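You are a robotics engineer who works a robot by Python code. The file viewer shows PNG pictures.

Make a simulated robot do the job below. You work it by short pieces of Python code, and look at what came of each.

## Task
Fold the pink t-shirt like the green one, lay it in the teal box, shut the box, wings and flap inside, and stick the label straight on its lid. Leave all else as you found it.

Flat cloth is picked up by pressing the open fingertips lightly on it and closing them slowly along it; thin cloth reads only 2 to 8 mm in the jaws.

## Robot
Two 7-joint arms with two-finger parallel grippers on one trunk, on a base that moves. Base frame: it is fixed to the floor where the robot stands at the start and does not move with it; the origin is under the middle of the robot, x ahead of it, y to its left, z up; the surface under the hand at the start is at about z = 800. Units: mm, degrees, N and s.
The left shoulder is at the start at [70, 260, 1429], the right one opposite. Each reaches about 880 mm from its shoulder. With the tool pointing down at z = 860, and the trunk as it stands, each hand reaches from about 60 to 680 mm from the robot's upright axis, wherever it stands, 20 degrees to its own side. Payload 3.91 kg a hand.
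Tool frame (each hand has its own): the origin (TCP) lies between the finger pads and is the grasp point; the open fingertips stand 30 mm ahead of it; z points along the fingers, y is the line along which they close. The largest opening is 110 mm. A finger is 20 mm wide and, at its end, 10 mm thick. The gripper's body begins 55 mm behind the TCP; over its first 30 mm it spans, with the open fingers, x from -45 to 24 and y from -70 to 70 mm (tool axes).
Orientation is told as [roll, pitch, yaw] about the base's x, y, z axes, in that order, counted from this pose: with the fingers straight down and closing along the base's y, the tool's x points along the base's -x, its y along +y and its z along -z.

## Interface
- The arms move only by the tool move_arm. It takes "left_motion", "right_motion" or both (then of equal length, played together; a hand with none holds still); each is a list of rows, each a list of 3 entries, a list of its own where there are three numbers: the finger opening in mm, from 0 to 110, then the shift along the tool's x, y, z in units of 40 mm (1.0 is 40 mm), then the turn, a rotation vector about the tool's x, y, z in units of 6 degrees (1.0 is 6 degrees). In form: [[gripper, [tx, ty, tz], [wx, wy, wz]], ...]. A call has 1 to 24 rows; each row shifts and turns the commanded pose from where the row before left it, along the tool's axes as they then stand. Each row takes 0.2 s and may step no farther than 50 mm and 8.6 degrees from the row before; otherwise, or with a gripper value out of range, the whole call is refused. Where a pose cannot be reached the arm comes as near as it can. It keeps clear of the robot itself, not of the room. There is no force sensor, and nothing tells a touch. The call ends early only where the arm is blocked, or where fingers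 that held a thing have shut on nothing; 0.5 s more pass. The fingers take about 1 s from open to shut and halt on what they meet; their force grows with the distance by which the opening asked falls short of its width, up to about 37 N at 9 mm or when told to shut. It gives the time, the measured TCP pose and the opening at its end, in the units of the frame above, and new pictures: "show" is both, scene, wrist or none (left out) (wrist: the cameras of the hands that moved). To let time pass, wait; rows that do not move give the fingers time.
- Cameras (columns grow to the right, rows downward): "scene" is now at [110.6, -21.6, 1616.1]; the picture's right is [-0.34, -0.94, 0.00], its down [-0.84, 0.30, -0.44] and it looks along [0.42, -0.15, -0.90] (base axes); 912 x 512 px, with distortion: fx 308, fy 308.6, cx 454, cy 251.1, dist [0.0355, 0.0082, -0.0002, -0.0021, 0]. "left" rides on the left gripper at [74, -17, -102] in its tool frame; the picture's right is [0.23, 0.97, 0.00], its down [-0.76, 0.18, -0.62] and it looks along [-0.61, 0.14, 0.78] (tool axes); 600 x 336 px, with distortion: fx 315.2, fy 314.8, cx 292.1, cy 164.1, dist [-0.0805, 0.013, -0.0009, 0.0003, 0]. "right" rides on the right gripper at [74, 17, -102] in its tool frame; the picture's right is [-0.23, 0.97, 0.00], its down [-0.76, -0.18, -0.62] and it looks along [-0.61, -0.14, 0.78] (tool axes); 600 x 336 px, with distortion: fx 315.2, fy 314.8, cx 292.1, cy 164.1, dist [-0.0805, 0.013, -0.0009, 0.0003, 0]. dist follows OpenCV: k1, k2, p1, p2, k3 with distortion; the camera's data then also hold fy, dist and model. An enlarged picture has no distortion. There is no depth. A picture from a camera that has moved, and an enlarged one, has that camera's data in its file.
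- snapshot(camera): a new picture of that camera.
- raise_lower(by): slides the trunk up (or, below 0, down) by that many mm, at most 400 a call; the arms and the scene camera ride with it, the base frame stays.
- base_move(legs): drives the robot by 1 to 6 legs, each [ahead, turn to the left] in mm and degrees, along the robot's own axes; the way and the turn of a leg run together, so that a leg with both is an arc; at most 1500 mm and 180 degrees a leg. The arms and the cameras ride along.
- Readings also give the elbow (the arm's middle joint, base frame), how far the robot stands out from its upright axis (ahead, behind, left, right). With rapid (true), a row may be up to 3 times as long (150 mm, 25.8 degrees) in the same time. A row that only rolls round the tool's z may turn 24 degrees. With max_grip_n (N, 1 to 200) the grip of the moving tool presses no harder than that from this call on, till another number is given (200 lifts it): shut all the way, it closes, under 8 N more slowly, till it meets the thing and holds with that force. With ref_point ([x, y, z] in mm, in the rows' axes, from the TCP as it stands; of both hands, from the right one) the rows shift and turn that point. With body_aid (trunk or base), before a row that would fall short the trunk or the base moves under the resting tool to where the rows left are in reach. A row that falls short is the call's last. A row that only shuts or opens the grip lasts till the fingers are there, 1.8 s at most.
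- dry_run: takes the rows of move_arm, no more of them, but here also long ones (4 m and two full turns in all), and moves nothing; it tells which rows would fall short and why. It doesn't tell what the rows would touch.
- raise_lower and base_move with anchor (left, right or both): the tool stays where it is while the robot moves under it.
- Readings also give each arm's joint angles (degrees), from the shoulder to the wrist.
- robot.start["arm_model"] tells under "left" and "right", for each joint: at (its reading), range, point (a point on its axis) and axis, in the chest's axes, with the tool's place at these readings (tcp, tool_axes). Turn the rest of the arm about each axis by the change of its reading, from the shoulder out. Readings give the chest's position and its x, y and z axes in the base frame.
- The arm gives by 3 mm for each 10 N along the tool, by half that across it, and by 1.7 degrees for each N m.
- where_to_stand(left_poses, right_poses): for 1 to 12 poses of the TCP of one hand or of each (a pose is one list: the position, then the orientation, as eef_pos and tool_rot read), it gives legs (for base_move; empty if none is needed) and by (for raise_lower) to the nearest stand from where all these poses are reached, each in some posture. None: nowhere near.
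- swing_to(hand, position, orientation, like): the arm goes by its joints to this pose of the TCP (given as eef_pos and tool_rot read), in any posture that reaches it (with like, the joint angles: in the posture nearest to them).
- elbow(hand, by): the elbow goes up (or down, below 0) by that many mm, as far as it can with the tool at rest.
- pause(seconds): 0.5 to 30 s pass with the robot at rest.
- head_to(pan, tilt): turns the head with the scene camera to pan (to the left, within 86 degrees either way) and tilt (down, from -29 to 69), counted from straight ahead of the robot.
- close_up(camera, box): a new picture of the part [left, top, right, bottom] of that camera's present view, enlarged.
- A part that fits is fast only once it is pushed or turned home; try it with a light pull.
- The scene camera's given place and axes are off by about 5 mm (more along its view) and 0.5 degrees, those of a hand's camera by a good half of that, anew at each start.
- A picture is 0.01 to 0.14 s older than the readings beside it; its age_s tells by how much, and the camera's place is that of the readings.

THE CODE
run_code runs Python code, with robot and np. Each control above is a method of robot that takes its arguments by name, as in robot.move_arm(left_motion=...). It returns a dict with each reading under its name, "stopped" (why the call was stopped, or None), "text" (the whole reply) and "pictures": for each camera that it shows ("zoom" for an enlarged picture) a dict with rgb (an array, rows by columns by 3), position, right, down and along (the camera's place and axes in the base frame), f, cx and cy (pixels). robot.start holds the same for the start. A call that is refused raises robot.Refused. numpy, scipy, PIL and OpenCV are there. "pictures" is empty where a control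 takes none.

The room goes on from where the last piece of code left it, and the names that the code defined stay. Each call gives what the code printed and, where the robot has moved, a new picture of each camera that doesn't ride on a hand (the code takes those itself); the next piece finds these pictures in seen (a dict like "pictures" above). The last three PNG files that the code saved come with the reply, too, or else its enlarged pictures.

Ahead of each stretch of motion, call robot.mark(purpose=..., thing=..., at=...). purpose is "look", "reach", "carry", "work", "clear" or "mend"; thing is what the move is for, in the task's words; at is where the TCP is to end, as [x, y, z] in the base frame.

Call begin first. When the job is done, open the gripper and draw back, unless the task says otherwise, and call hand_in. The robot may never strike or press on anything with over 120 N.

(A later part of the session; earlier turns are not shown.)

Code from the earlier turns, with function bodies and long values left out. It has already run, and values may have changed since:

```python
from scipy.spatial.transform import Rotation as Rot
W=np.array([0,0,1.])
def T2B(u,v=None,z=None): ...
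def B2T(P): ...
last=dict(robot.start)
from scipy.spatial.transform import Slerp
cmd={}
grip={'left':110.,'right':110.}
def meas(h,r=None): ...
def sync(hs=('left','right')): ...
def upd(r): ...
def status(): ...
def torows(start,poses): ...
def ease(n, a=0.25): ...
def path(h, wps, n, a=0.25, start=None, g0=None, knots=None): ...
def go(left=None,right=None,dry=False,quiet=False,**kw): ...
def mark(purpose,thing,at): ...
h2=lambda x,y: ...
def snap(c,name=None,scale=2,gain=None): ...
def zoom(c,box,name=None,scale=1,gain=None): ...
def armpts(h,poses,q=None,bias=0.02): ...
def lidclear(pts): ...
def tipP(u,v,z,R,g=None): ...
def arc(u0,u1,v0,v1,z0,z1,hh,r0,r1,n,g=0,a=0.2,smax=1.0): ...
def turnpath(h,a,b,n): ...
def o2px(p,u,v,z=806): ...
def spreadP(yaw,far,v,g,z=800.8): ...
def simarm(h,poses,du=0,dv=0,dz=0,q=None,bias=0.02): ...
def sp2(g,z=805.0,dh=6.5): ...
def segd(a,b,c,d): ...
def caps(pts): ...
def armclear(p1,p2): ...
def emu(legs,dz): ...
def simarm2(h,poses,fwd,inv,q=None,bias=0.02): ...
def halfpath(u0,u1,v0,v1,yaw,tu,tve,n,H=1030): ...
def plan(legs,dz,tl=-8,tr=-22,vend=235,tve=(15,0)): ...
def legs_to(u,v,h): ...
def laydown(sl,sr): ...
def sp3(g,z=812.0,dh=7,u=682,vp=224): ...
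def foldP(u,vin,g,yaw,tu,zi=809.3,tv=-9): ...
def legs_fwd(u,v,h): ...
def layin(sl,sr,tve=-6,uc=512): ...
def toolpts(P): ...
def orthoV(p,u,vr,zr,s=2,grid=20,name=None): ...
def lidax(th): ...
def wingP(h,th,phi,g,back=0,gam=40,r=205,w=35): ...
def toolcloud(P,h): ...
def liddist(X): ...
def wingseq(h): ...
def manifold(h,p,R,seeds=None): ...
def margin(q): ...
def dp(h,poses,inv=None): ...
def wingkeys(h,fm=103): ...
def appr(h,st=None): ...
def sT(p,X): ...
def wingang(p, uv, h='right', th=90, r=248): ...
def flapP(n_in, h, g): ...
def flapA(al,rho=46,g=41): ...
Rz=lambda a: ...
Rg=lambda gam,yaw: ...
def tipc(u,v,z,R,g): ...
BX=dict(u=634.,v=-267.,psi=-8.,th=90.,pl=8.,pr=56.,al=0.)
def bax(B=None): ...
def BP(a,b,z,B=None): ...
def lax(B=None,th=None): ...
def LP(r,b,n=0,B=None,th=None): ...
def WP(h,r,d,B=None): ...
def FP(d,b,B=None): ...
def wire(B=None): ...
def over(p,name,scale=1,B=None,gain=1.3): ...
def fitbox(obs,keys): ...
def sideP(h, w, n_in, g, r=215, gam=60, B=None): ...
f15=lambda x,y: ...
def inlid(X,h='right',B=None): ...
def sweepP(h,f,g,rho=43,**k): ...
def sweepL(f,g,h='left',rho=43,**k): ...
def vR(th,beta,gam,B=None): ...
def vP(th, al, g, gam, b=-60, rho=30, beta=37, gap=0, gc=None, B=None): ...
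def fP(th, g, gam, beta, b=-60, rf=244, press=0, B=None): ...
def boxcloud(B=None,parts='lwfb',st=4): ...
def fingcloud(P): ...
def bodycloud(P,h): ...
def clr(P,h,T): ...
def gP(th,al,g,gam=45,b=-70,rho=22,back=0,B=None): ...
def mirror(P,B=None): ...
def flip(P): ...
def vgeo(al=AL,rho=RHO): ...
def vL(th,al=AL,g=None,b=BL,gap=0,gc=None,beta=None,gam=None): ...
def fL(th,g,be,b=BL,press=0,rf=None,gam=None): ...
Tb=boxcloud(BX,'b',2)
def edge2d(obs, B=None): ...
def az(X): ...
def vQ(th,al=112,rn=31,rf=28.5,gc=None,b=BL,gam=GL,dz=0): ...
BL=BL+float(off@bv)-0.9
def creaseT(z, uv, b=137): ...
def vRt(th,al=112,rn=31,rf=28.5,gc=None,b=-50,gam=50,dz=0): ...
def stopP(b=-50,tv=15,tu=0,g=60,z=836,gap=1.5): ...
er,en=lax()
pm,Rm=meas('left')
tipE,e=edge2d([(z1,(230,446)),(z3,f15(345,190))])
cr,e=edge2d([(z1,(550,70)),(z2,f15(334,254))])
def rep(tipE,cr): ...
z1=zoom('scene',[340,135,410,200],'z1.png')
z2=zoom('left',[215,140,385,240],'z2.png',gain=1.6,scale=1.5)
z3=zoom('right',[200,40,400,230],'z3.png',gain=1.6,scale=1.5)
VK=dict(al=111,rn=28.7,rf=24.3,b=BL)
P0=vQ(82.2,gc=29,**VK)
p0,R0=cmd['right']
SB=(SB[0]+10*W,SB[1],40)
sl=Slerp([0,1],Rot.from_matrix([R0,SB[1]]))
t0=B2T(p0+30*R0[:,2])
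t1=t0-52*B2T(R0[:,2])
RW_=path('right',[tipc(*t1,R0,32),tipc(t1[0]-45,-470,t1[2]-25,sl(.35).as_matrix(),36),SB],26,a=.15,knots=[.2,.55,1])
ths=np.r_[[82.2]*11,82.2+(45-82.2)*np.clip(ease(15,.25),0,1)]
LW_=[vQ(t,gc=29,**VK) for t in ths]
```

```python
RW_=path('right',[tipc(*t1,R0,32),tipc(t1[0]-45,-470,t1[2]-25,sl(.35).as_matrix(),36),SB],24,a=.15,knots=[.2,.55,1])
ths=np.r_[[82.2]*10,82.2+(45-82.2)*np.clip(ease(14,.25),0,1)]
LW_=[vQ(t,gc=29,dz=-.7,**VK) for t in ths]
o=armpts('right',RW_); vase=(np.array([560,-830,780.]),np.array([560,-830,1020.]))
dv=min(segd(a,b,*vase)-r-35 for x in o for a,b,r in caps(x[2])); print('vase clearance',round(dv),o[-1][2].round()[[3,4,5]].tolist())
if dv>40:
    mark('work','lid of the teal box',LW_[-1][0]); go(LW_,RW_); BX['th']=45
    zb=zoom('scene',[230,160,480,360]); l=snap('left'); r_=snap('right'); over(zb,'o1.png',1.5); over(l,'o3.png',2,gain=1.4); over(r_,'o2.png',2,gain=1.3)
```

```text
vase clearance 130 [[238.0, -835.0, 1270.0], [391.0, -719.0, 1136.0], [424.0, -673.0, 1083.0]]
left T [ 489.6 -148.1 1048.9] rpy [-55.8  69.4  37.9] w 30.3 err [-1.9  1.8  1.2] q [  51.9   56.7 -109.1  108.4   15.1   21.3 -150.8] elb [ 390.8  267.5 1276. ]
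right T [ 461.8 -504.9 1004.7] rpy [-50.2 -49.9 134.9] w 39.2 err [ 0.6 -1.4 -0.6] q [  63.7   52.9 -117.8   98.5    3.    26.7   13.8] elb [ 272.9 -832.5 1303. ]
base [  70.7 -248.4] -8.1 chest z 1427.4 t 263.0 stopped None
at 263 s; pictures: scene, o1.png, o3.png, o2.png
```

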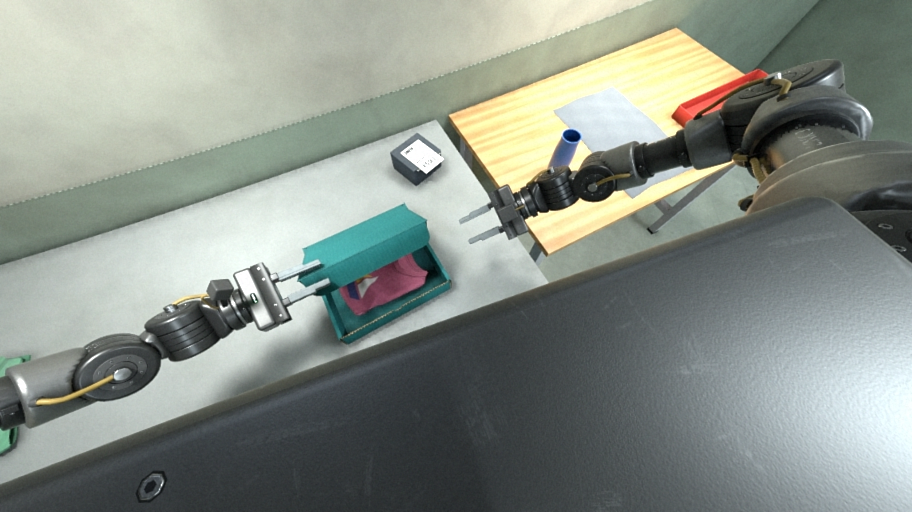

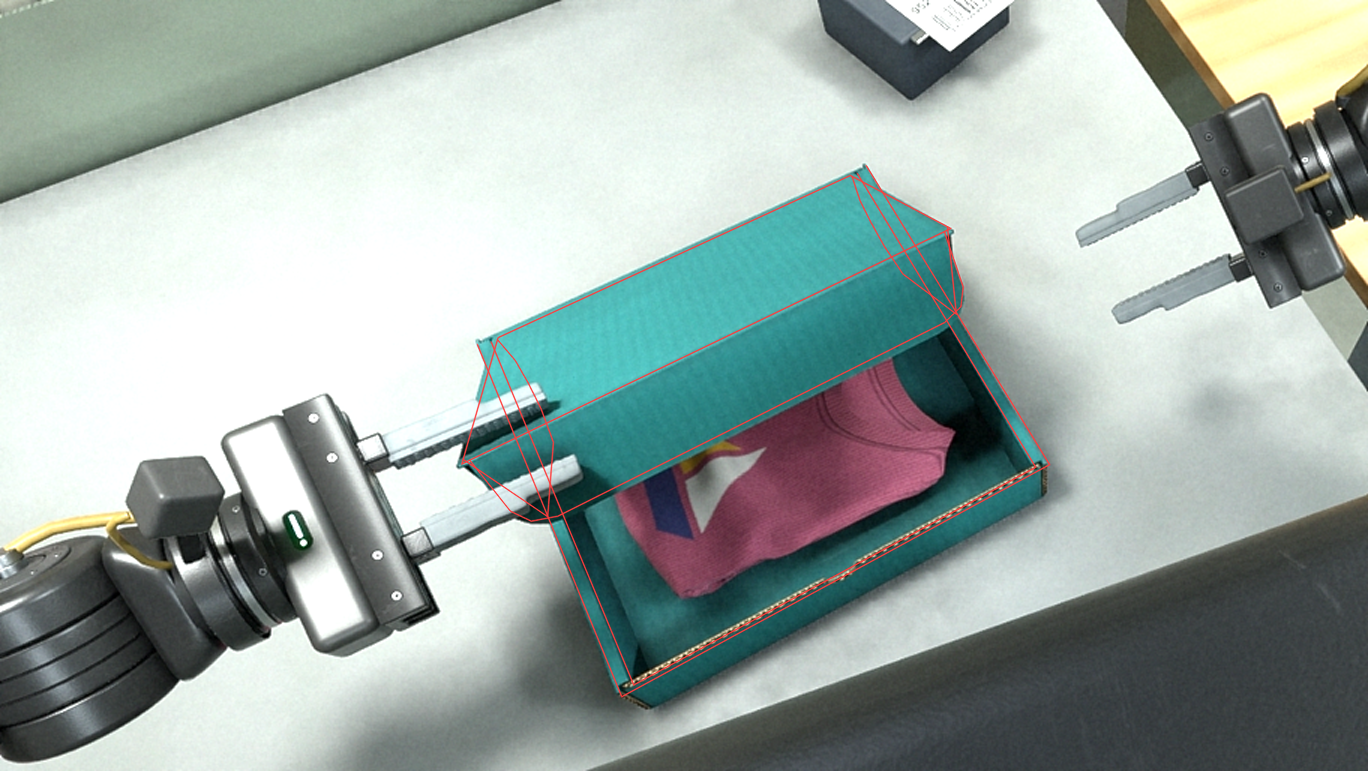

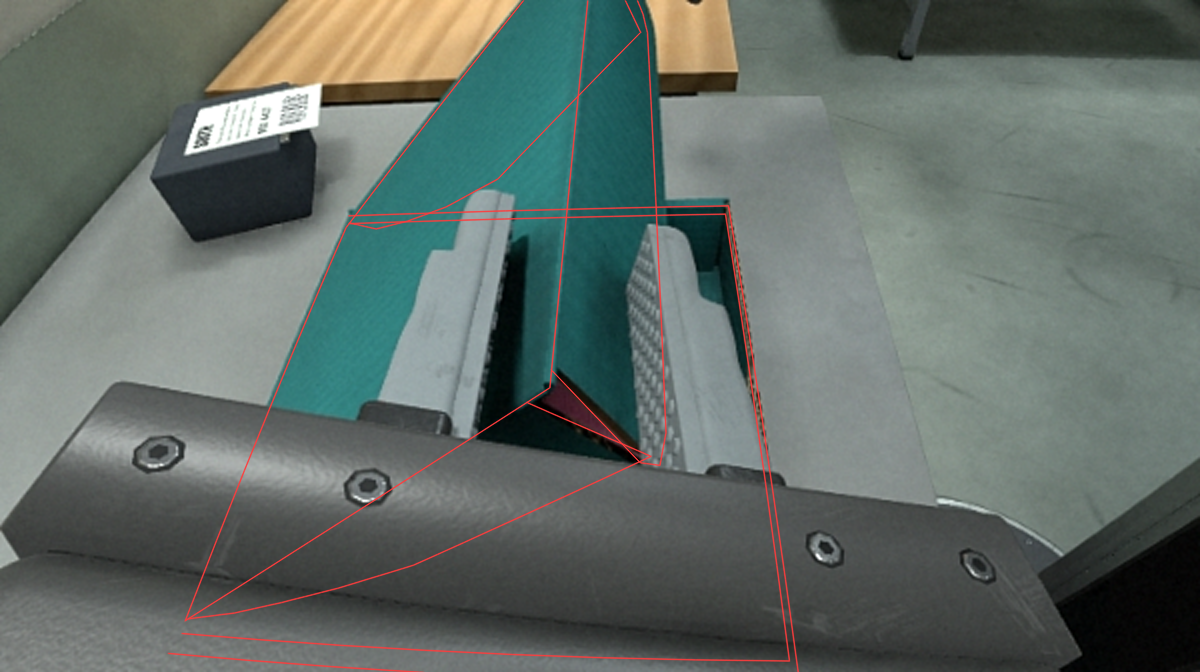

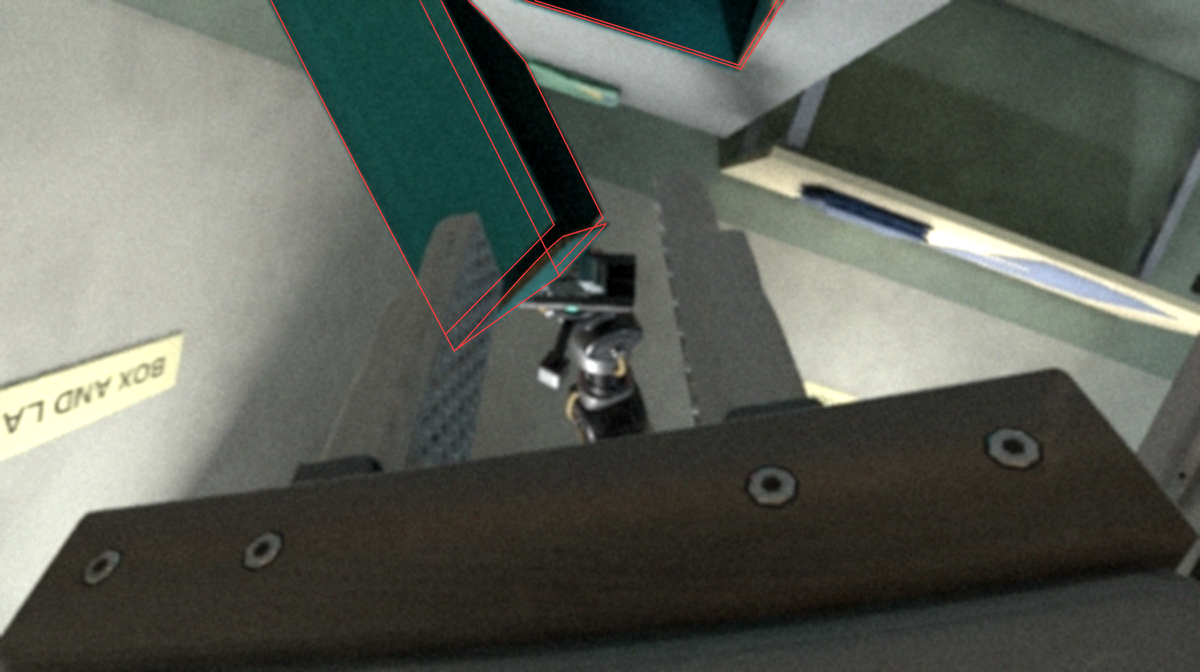

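```python
def vbeta(al,rn,rf):
    a=np.radians(al); D=np.array([rn*np.cos(a)+1.5*np.sin(a)+rf,rn*np.sin(a)-1.5*np.cos(a)+1.5]); return np.degrees(np.arctan2(*D))
print(vbeta(111,28.7,24.3))
L1=[vQ(t,gc=29,dz=-.7,**VK) for t in 45+(14.5-45)*np.clip(ease(12,.25),0,1)]
L2=[vQ(t,gc=29,dz=-.7,**VK) for t in(13.5,12,10.5,9.5)]
LF=[fL(t,33,be,b=BL,rf=249) for t,be in[(8.5,36),(7.2,44),(5.8,52),(4.2,60),(2.8,68),(1.4,76),(0.3,82)]]
d=go(L1+L2+LF,None,dry=True)
o=armpts('left',L1+L2+LF); print([x[0].round().tolist() for x in o[10:17:2]])
print([clr(P,'left',Tb) for P in L2+LF])
```

```text
28.13203875424747
DRY {'left': (np.float64(14.6), np.float64(6.9))} left hand would fall short: row 16 (row 16: joint 3, 7 at its end (1 is at the shoulder); short by 4.0 mm and 1.0 degrees; another posture of the arm reaches the last pose; with body_aid the robot looks for a place from which the rows are in reach)
[[48.0, 35.0, -147.0, 87.0, 65.0, 17.0, -172.0], [46.0, 34.0, -147.0, 83.0, 67.0, 17.0, -172.0], [43.0, 32.0, -147.0, 78.0, 70.0, 18.0, -172.0], [42.0, 34.0, -143.0, 79.0, 65.0, 19.0, -169.0]]
[(29, 28), (27, 21), (24, 14), (24, 9), (25, 9), (25, 9), (25, 8), (25, 7), (25, 6), (24, 6), (23, 6)]
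at 263 s; pictures: scene
```

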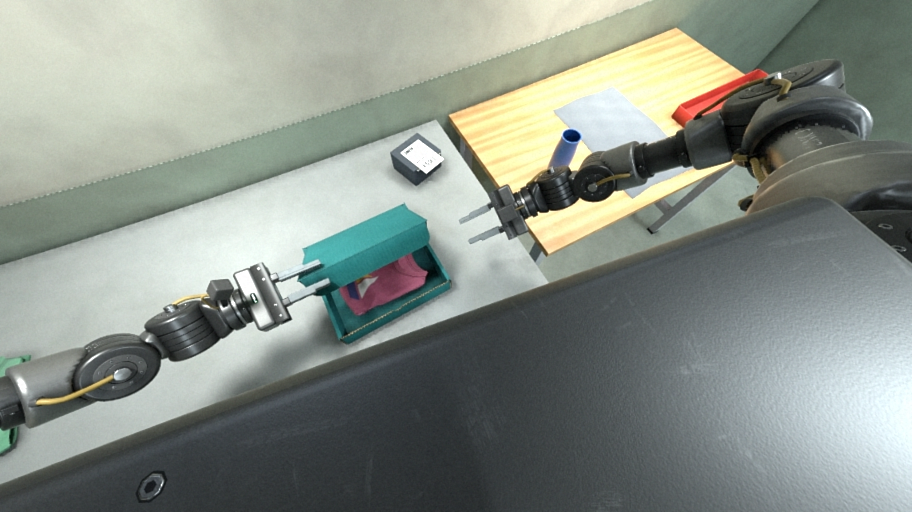

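```python
for G2 in(82,85):
    s_=np.clip(ease(12,.25),0,1)
    L1=[vQ(45+(14.5-45)*s,gc=29,dz=-.7,gam=78+(G2-78)*s,**VK) for s in s_]
    L2=[vQ(t,gc=29,dz=-.7,gam=G2,**VK) for t in(13.5,12,10.5,9.5)]
    LF=[fL(t,33,be,b=BL,rf=249,gam=G2) for t,be in[(8.5,36),(7.2,44),(5.8,52),(4.2,60),(2.8,68),(1.4,76),(0.3,82)]]
    d=go(L1+L2+LF,None,dry=True)
    o=armpts('left',L1+L2+LF); print([x[0].round().tolist() for x in o[11:17:2]])
    print([clr(P,'left',Tb) for P in L2+LF], min(B2T(bodycloud(P,'left'))[:,2].min() for P in L2+LF).round(), min(x[2][4:6,2].min() for x in o).round())
    if 'every row' in d['text']: break
if 'every row' in d['text']:
    mark('work','lid of the teal box',L1[-1][0]); go(L1,None); BX['th']=14.5
    zb=zoom('scene',[280,190,480,360]); l=snap('left'); r_=snap('right'); over(zb,'o1.png',1.5); over(l,'o3.png',2,gain=1.4); over(r_,'o2.png',2,gain=1.3)
```

```text
DRY {'left': (np.float64(14.6), np.float64(6.9))} every row is in reach
[[43.0, 37.0, -139.0, 82.0, 60.0, 26.0, -172.0], [42.0, 35.0, -140.0, 78.0, 64.0, 25.0, -172.0], [40.0, 33.0, -140.0, 74.0, 66.0, 26.0, -172.0]]
[(26, 27), (24, 20), (23, 13), (23, 8), (23, 9), (24, 9), (24, 8), (23, 7), (23, 6), (23, 6), (23, 6)] 833.0 901.0
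STOPPED stopped in row 10 (left hand): the held thing left the tool; the commanded pose is now the measured one
time_s: 265.4
left_eef_pos: [388.8, -231.2, 938.6]
left_tool_rot: [-81.4, 45.4, 2.4]
left_gripper_width: 28.9
left_joint angles: [45.0, 40.3, -135.8, 87.8, 54.2, 25.9, -172.4]
left_elbow: [433.0, 110.0, 1199.0]
right_eef_pos: [353.3, -586.4, 1004.8]
right_tool_rot: [-50.2, -49.9, 123.4]
right_gripper_width: 39.2
right_joint angles: [63.6, 52.8, -117.8, 98.4, 3.1, 26.7, 13.7]
right_elbow: [103.0, -870.0, 1304.0]
left joints allow a turn about the tool's z of: [0.0, -360.0]
trunk travel left (down, up): [-939.0, 1.0]
robot x, y, heading: [20.2, -257.5, -19.5]
stands out: [480.0, 280.0, 570.0, 630.0]
chest position: [15.8, -260.1, 1428.5]
chest axes: [[0.9416, -0.3367, -0.0001], [0.3367, 0.9416, 0.0001], [0.0, -0.0001, 1.0]]
head pan, tilt: [-19.6, 63.6]
stopped in row 10 (left hand): the held thing left the tool; the commanded pose is now the measured one
left T [ 426.8 -149.8  938.6] rpy [-81.4  45.4  13.8] w 28.9 err [0. 0. 0.] q [  45.    40.3 -135.8   87.8   54.2   25.9 -172.4] elb [ 402.7  193.4 1199. ]
right T [ 462.2 -505.  1004.8] rpy [-50.2 -49.9 134.8] w 39.2 err [ 1.  -1.5 -0.5] q [  63.6   52.8 -117.8   98.4    3.1   26.7   13.7] elb [ 272.9 -832.5 1304. ]
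base [  70.7 -248.4] -8.1 chest z 1428.5 t 265.4 stopped stopped in row 10 (left hand): the held thing left the tool; the commanded pose is now the measured one
at 265 s; pictures: scene, o1.png, o3.png, o2.png
```

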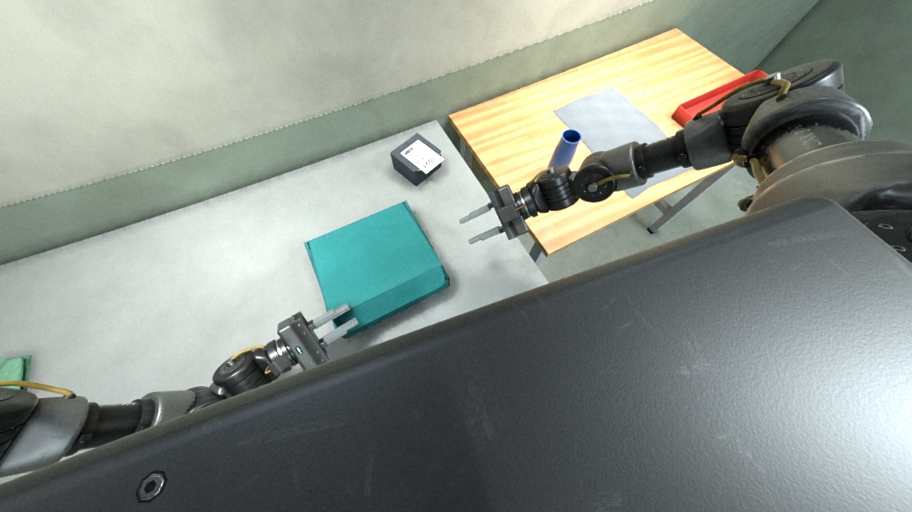

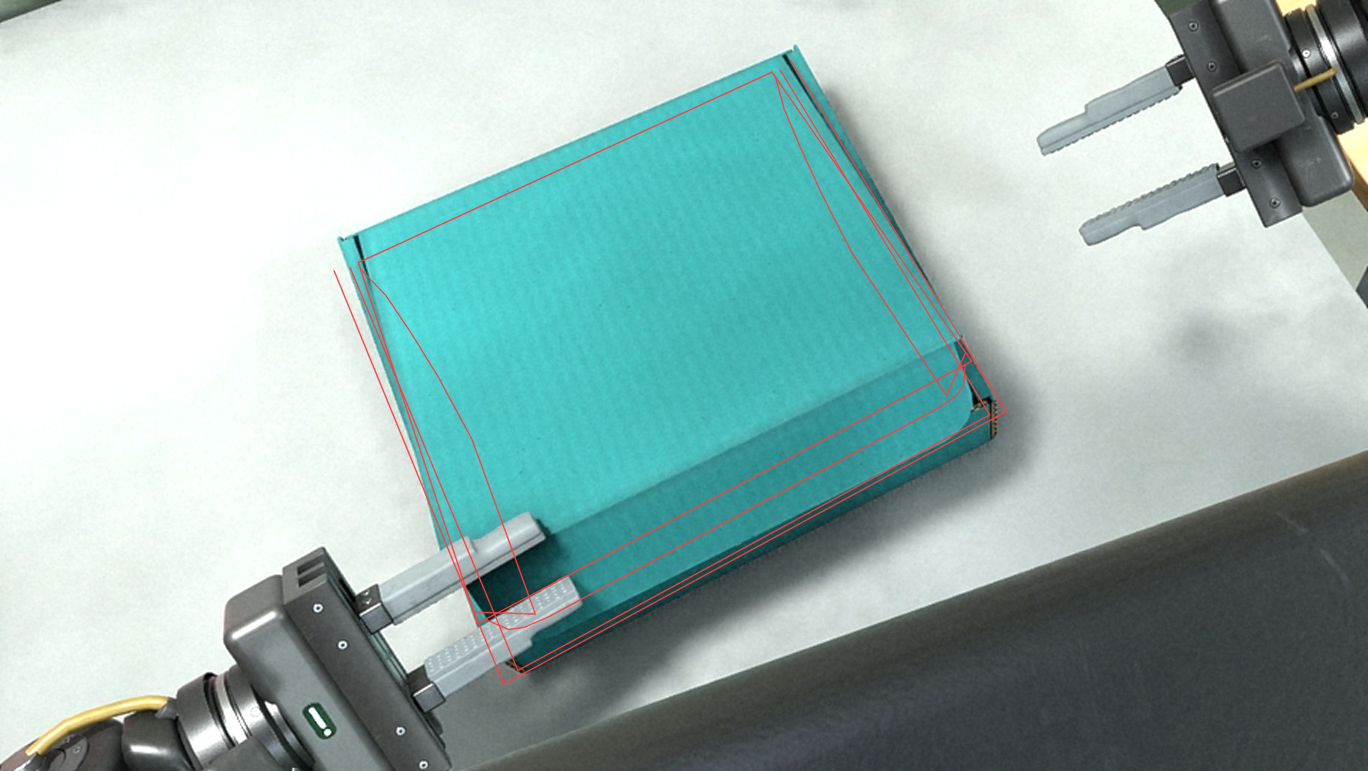

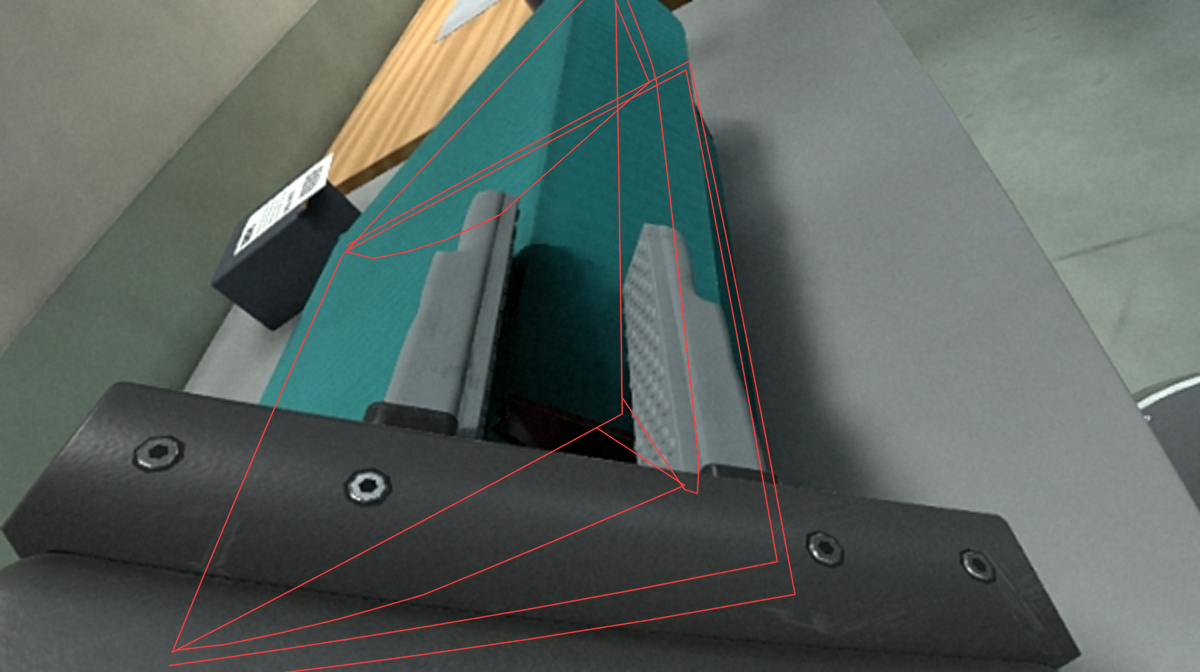

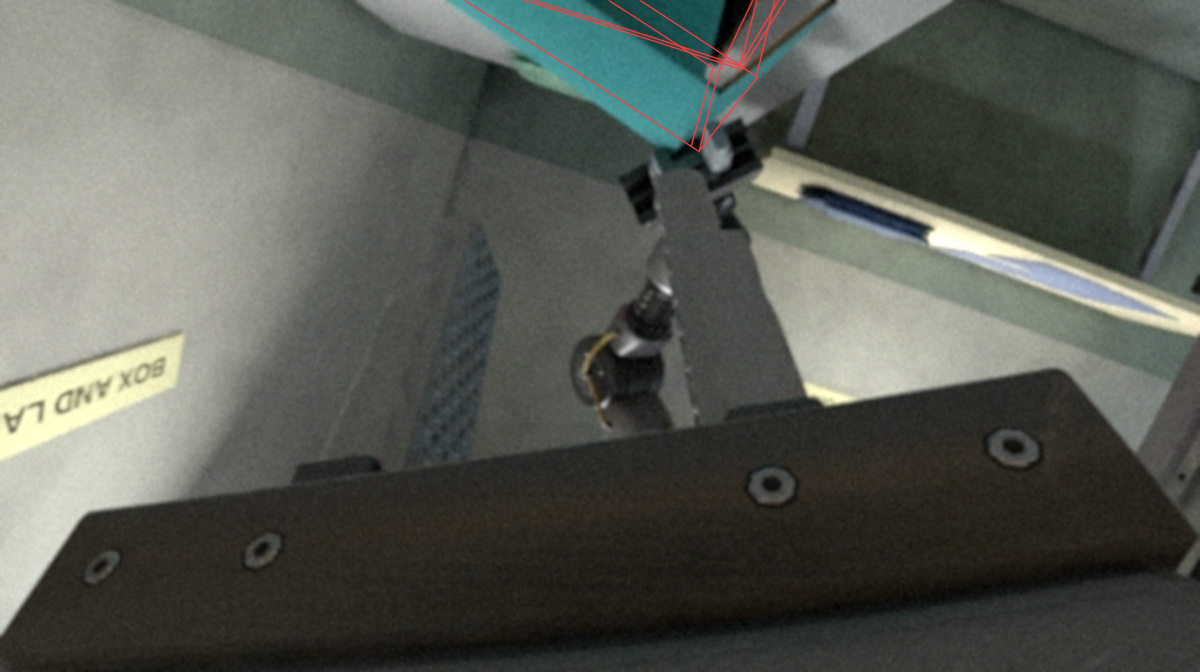

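```python
obs=[(zb,f15(339,239),lambda B:BP(2,151.5,860,B)),(zb,f15(797,46),lambda B:BP(2,-151.5,860,B)),(zb,f15(996,399),lambda B:BP(-276,-151.5,859,B)),(zb,f15(962,337),lambda B:LP(274,-138,0,B)),
 (zb,f15(944,444),lambda B:FP(57,-116,B)),(r_,h2(717,91),lambda B:FP(1,-133,B))]
BX['al']=66
fitbox(obs,['u','v','psi','th','al']); over(zb,'o1.png',1.5)
p,R=meas('left'); g=last['left_gripper_width']; print([inlid(p+R@[-10,y,30],'left') for y in(g/2,-g/2)])
DZ=-150
fwd,inv,stand=emu([],DZ)
up=lambda P:(P[0]-DZ*W,P[1],P[2])
PL=stopP(gap=16); PR=vRt(42,66,32,30,b=-75,gc=56); PR=(PR[0]+18*W,PR[1],56)
p0,R0=cmd['left']; sl=Slerp([0,1],Rot.from_matrix([R0,PL[1]])); t0=B2T(p0+30*R0[:,2]); print(t0,np.degrees(Rot.from_matrix(R0.T@PL[1]).magnitude()))
LM=path('left',[tipc(t0[0]-12,-95,t0[2]+25,sl(.08).as_matrix(),40),tipc(500,-70,1050,sl(.38).as_matrix(),50),tipc(650,-190,1070,sl(.75).as_matrix(),60),up(PL)],28,a=.12,knots=[.16,.42,.74,1])
RM=path('right',[up(PR)],28,a=.3)
d=go(LM,RM,dry=True)
for t in(15,30,42): T0=boxcloud(dict(BX,th=t),'lwfb',6); print(t,[min(clr(P,'left',T0)) for P in LM],min(min(clr(P,'right',T0)) for P in RM))
oL=armpts('left',LM); oR=armpts('right',RM); print([armclear(a[2],b[2]) for a,b in zip(oL,oR)][::3],oL[-1][0].round(),oR[-1][0].round())
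```

```text
{'u': 705.4, 'v': -266.1, 'psi': -0.3, 'th': 16.2, 'pl': 106.5, 'pr': 102.5, 'al': 72.7} [1.5 0.2 2.1 2.3 4.7 0.4]
[array([283.8, -50.1,  21.8]), array([269.4, -49.4,  -3.2])]
[ 430.8 -179.4  935.5] 137.71005093936435
DRY {'left': (np.float64(29.5), np.float64(6.2)), 'right': (np.float64(12.1), np.float64(1.8))} every row is in reach
15 [8, 11, 16, 32, 48, 55, 61, 70, 82, 97, 111, 121, 129, 136, 144, 153, 163, 171, 174, 177, 178, 174, 167, 156, 144, 131, 122, 117] 91
30 [1, 3, 3, 21, 36, 43, 47, 52, 57, 59, 61, 65, 68, 73, 81, 94, 108, 122, 134, 144, 149, 149, 145, 139, 130, 120, 113, 110] 58
42 [42, 46, 47, 50, 52, 50, 49, 52, 49, 48, 51, 50, 43, 35, 30, 41, 59, 75, 91, 104, 114, 120, 121, 118, 112, 106, 101, 98] 38
[390, 390, 390, 390, 390, 339, 261, 211, 182, 134] [  78.  -11. -117.   20.  -58.   29.  -41.] [ 83.  36. -85. 113. -47.  17.  78.]
at 266 s; pictures: scene, o1.png
```

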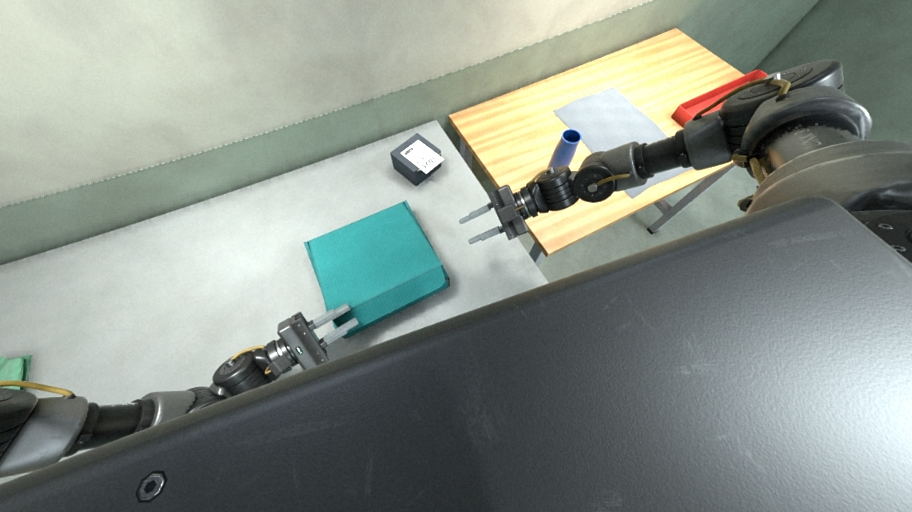

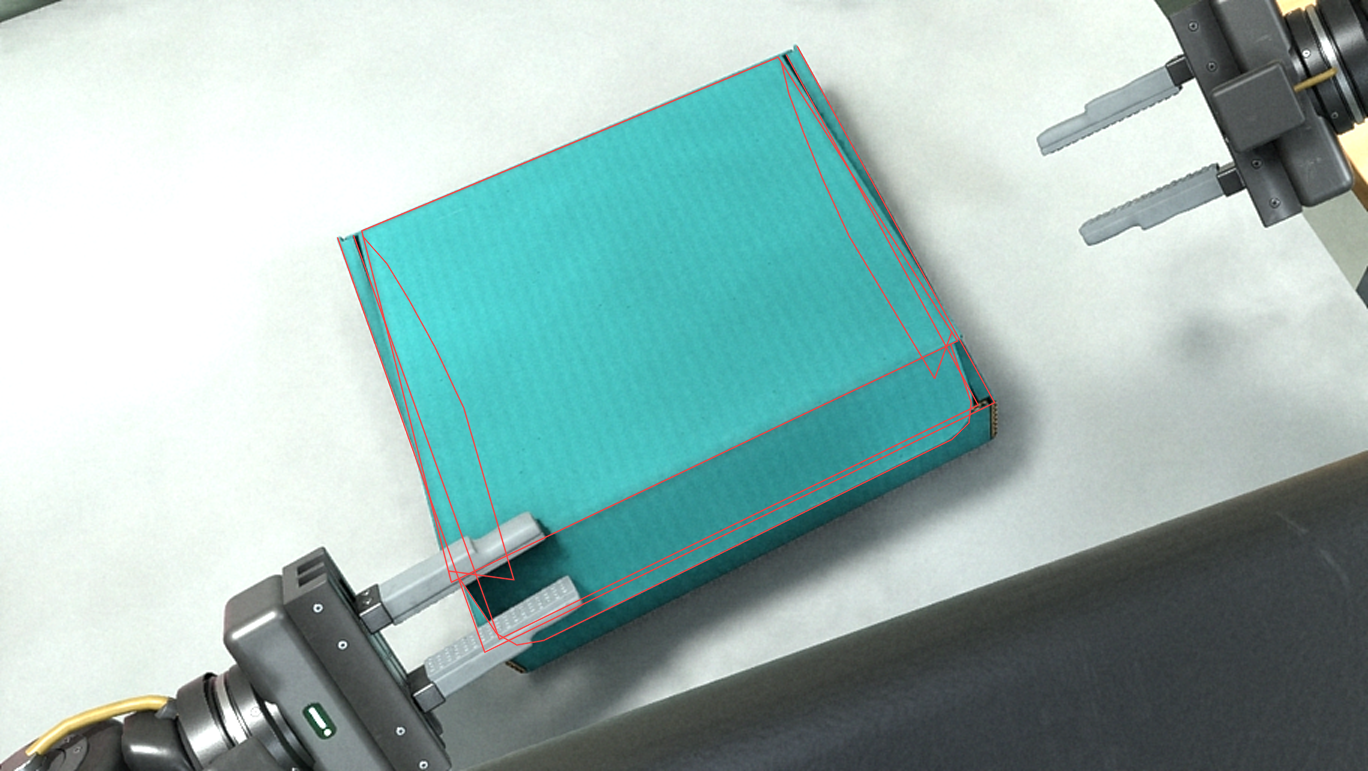

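```python
DZ=-180
def about(P,dth,db=0,dr=0):
    o,bu,bv=bax(); M=Rot.from_rotvec(bv*np.radians(dth)).as_matrix(); er,en=lax(None,BX['th']+dth); return (o+M@(P[0]-o)+db*bv+dr*er,M@P[1],P[2])
Pn=(p0,R0,32); A=about(Pn,13,10,-1); Bq=about(Pn,26,62,4)
sl=Slerp([0,1],Rot.from_matrix([Bq[1],PL[1]]))
LM=path('left',[A,(Bq[0],Bq[1],42),tipc(590,-110,1100,sl(.38).as_matrix(),52),tipc(690,-230,1075,sl(.78).as_matrix(),60),up(PL)],28,a=.12,knots=[.16,.32,.56,.8,1])
RM=path('right',[up(PR)],28,a=.3)
d=go(LM,RM,dry=True)
for t in(30,42): T0=boxcloud(dict(BX,th=t),'lwfb',6); print(t,[min(clr(P,'left',T0)) for P in LM],min(min(clr(P,'right',T0)) for P in RM))
oL=armpts('left',LM); oR=armpts('right',RM); print([armclear(a[2],b[2]) for a,b in zip(oL,oR)][::3],oL[-1][0].round(),oR[-1][0].round())
fwd,inv,stand=emu([],DZ)
Rs=[up(PR),inv(vRt(35,72,32,30))]+[inv(vRt(t,a,32,30)) for t,a in[(28,90),(20,108),(14,110),(9.5,110)]]+[inv(flip(fP(t,36,50,be,b=-50,rf=245))) for t,be in[(8,48),(6,60),(3,72),(0,82)]]
Ls=[up(PL)]+[inv(stopP())]*(len(Rs)-1)
r=robot.dry_run(left_motion=torows(cmd['left'],LM[2::3]+Ls),right_motion=torows(cmd['right'],RM[2::3]+Rs)); print(r['text'])
if 'every row' in d['text'] and 'every row' in r['text']:
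    mark('mend','teal box',LM[-1][0]); go(LM[:14],RM[:14],quiet=True); go(LM[14:],RM[14:]) if False else None
```

```text
DRY {'left': (np.float64(33.3), np.float64(7.7)), 'right': (np.float64(13.2), np.float64(1.8))} every row is in reach
30 [1, 2, 3, 2, 1, 6, 13, 21, 35, 47, 62, 79, 96, 113, 126, 135, 144, 153, 161, 165, 166, 167, 165, 160, 153, 145, 139, 136] 61
42 [34, 32, 19, 11, 4, 1, 2, 3, 12, 20, 23, 29, 42, 57, 71, 82, 94, 106, 118, 128, 137, 141, 141, 138, 134, 128, 123, 121] 43
[390, 390, 390, 390, 389, 362, 287, 220, 187, 150] [  81.   -7. -109.   28.  -62.   21.  -41.] [ 86.  36. -84. 114. -47.  19.  81.]
every row is in reach
at 270 s; pictures: scene
```

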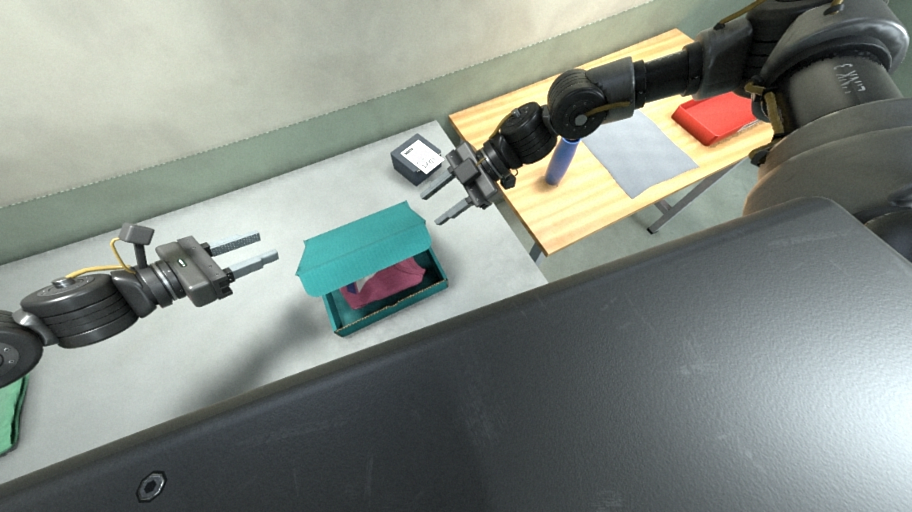

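```python
status()
zb=zoom('scene',[280,190,470,345],'zb.png',scale=1.5)
```

```text
left T [ 555.8  -87.8 1109. ] rpy [  8.3  64.7 117.9] w 50.0 err [ 0.7 -1.3 -0.7] q [  75.3   66.  -120.6  117.6    8.     4.9 -115.8] elb [ 388.8  302.8 1369. ]
right T [ 481.7 -431.  1128.3] rpy [-19.1 -54.2 107.5] w 48.1 err [ 0.2 -0.9 -0.7] q [  82.3   48.6 -112.6  115.7  -17.2   12.6   46.8] elb [ 325.5 -819.8 1381. ]
base [  70.7 -248.4] -8.1 chest z 1429.3 t 269.9 stopped None
at 270 s; pictures: zb.png
```

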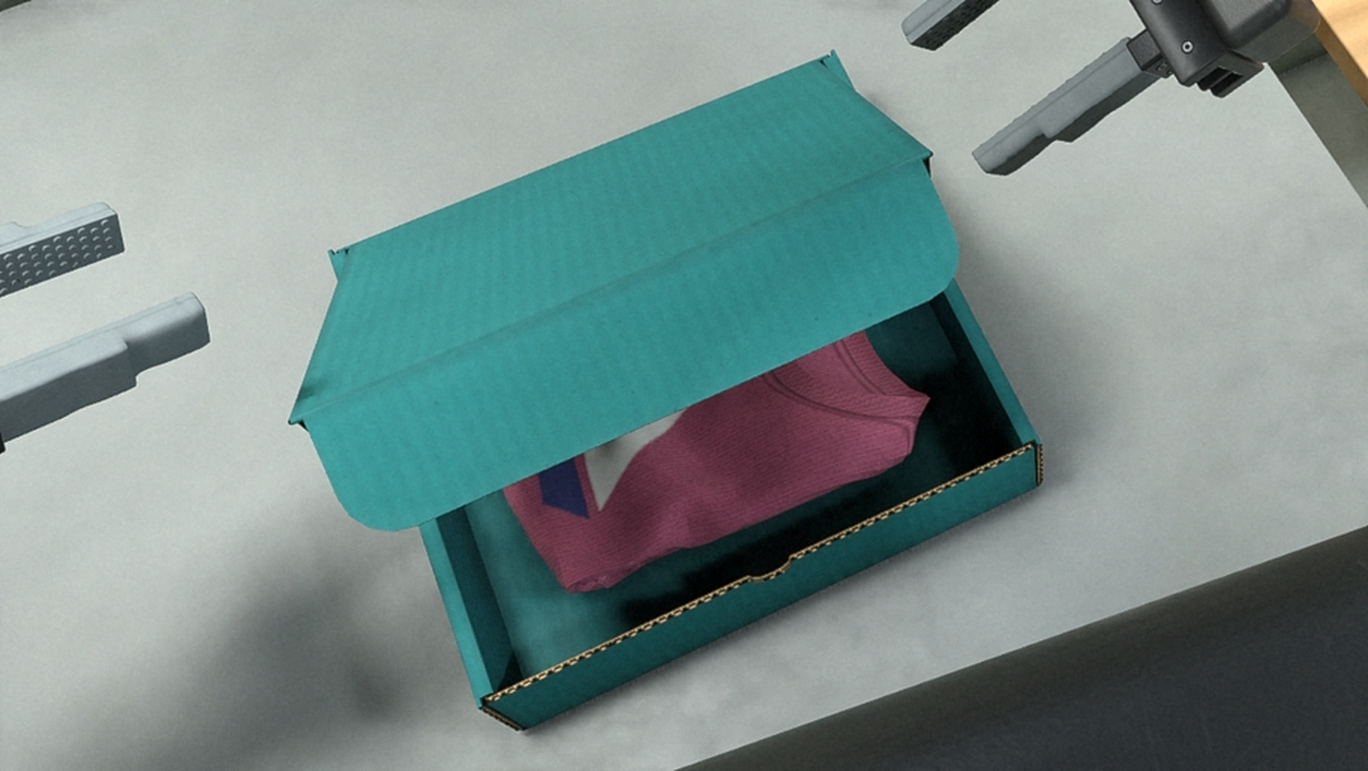

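```python
obs=[(zb,f15(329,251),lambda B:BP(2,151.5,860,B)),(zb,f15(833,50),lambda B:BP(2,-151.5,860,B)),(zb,f15(1042,444),lambda B:BP(-276,-151.5,859,B)),(zb,f15(478,707),lambda B:BP(-276,151.5,859,B)),
 (zb,f15(932,155),lambda B:LP(274,-138,0,B)),(zb,f15(289,421),lambda B:LP(274,138,0,B)),(zb,f15(928,301),lambda B:FP(57,-116,B)),(zb,f15(392,531),lambda B:FP(57,116,B))]
BX['th']=42
fitbox(obs,['u','v','psi','th','al']); over(zb,'o1.png',1.5)
PL=stopP(gap=16); PR=vRt(BX['th'],BX['al'],32,30,b=-62,gc=54); PR=(PR[0]+20*W,PR[1],54)
sl=Slerp([0,1],Rot.from_matrix([cmd['left'][1],PL[1]]))
LM=path('left',[tipc(680,-215,1085,sl(.6).as_matrix(),58),up(PL)],16,a=.2); RM=path('right',[up(PR)],16,a=.3)
d=go(LM,RM,dry=True)
T0=boxcloud(BX,'lwfb',5); print(min(min(clr(P,'left',T0)) for P in LM),min(min(clr(P,'right',T0)) for P in RM),clr(PL,'left',T0),clr(PR,'right',T0))
oL=armpts('left',LM); oR=armpts('right',RM)
for h,o in(('left',oL),('right',oR)):
    pts=o[-1][2]+[0,0,DZ]; print(h,pts.round()[[3,4,5]].tolist(),min(T0.query(np.array([T2B(*(a+(b-a)*s)) for s in np.linspace(0,1,12)]))[0].min()-r for a,b,r in caps(pts)[:3]).round(),round(min(segd(a,b,*vase)-r-35 for a,b,r in caps(pts))))
```

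```text
{'u': 708.7, 'v': -266.7, 'psi': -1.6, 'th': 42.9, 'pl': 106.5, 'pr': 102.5, 'al': 60.7} [1.1 0.8 1.9 1.5 1.8 0.4 4.  2. ]
DRY {'left': (np.float64(27.6), np.float64(6.1)), 'right': (np.float64(12.8), np.float64(1.9))} every row is in reach
51 66 (27, 15) (49, 16)
left [[522.0, -138.0, 1182.0], [710.0, -264.0, 1121.0], [736.0, -260.0, 1048.0]] 70.0 485
right [[401.0, -748.0, 1253.0], [508.0, -540.0, 1251.0], [528.0, -486.0, 1199.0]] 127.0 194
at 270 s; pictures: scene, o1.png
```

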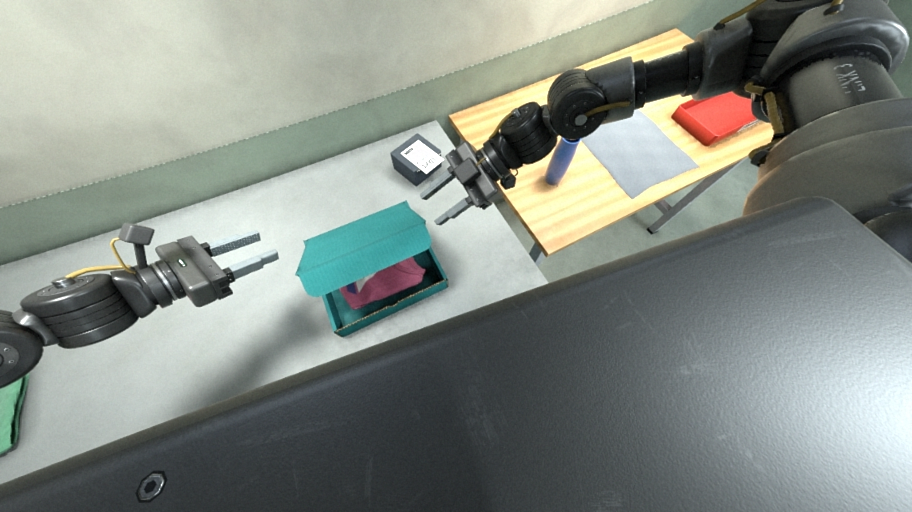

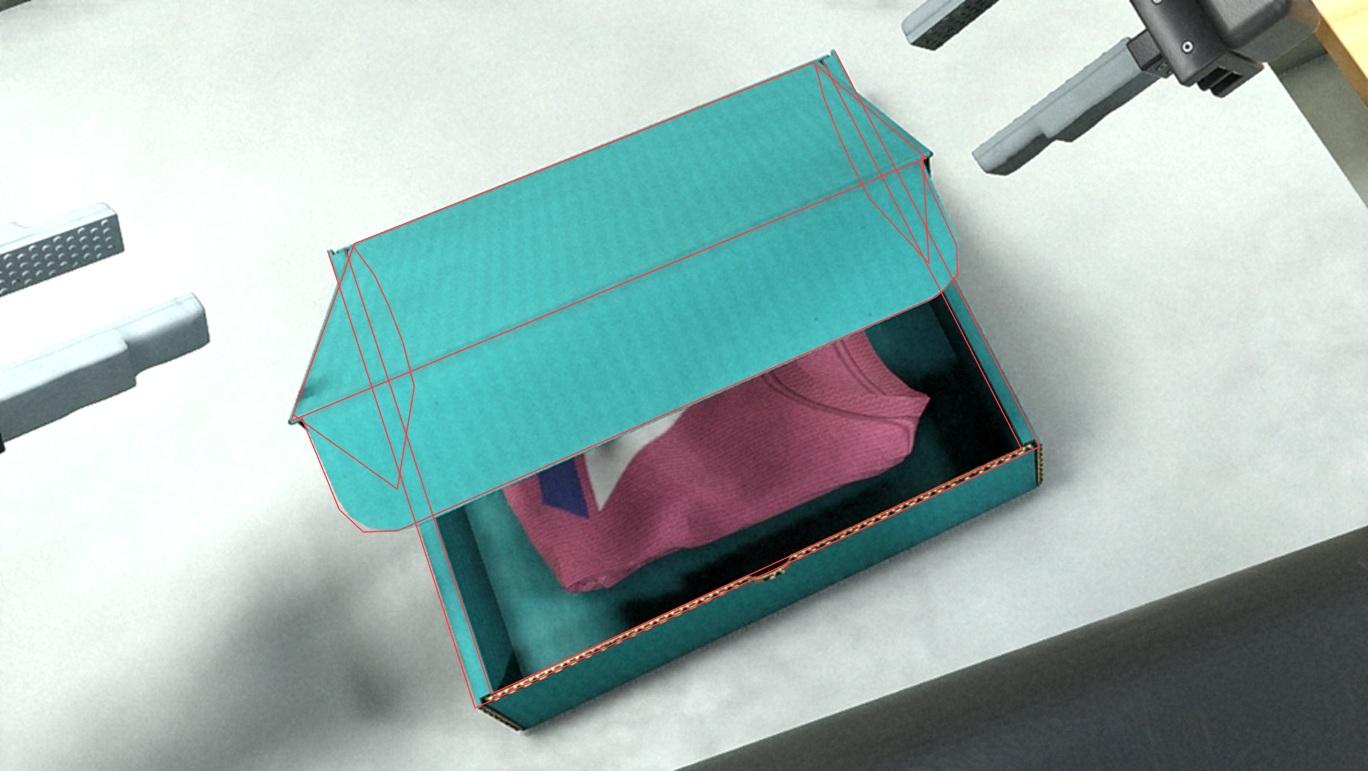

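```python
mark('mend','teal box',PL[0]); go(LM,RM,quiet=True)
if not last['stopped']:
    r=robot.raise_lower(by=DZ); upd(r); sync(); status()
    s=snap('scene'); l=snap('left'); r_=snap('right'); over(s,'o1.png',2,gain=1); over(l,'o3.png',2,gain=1.4); over(r_,'o2.png',2,gain=1.3)
    print(B2T(cmd['left'][0]-PL[0]),B2T(cmd['right'][0]-PR[0]),grip)
```

```text
left T [ 735.8 -311.   865.3] rpy [ 15.1   0.  178.4] w 59.9 err [0. 0. 0.] q [  84.1   -6.4 -122.    33.7  -52.4   30.4  -30.7] elb [ 529.1 -124.9 1193. ]
right T [ 505.4 -340.1 1079.1] rpy [ 16.9 -48.5  75.4] w 54.0 err [0. 0. 0.] q [  98.9   33.  -103.6  113.5  -30.4   22.    90.1] elb [ 400.3 -745.6 1293. ]
base [  70.7 -248.4] -8.1 chest z 1248.1 t 277.1 stopped None
[ 0.8 -1.3  0.3] [-2.  -0.4 -0.1] {'left': np.float64(60.0), 'right': np.float64(54.0)}
at 277 s; pictures: scene, o1.png, o3.png, o2.png
```

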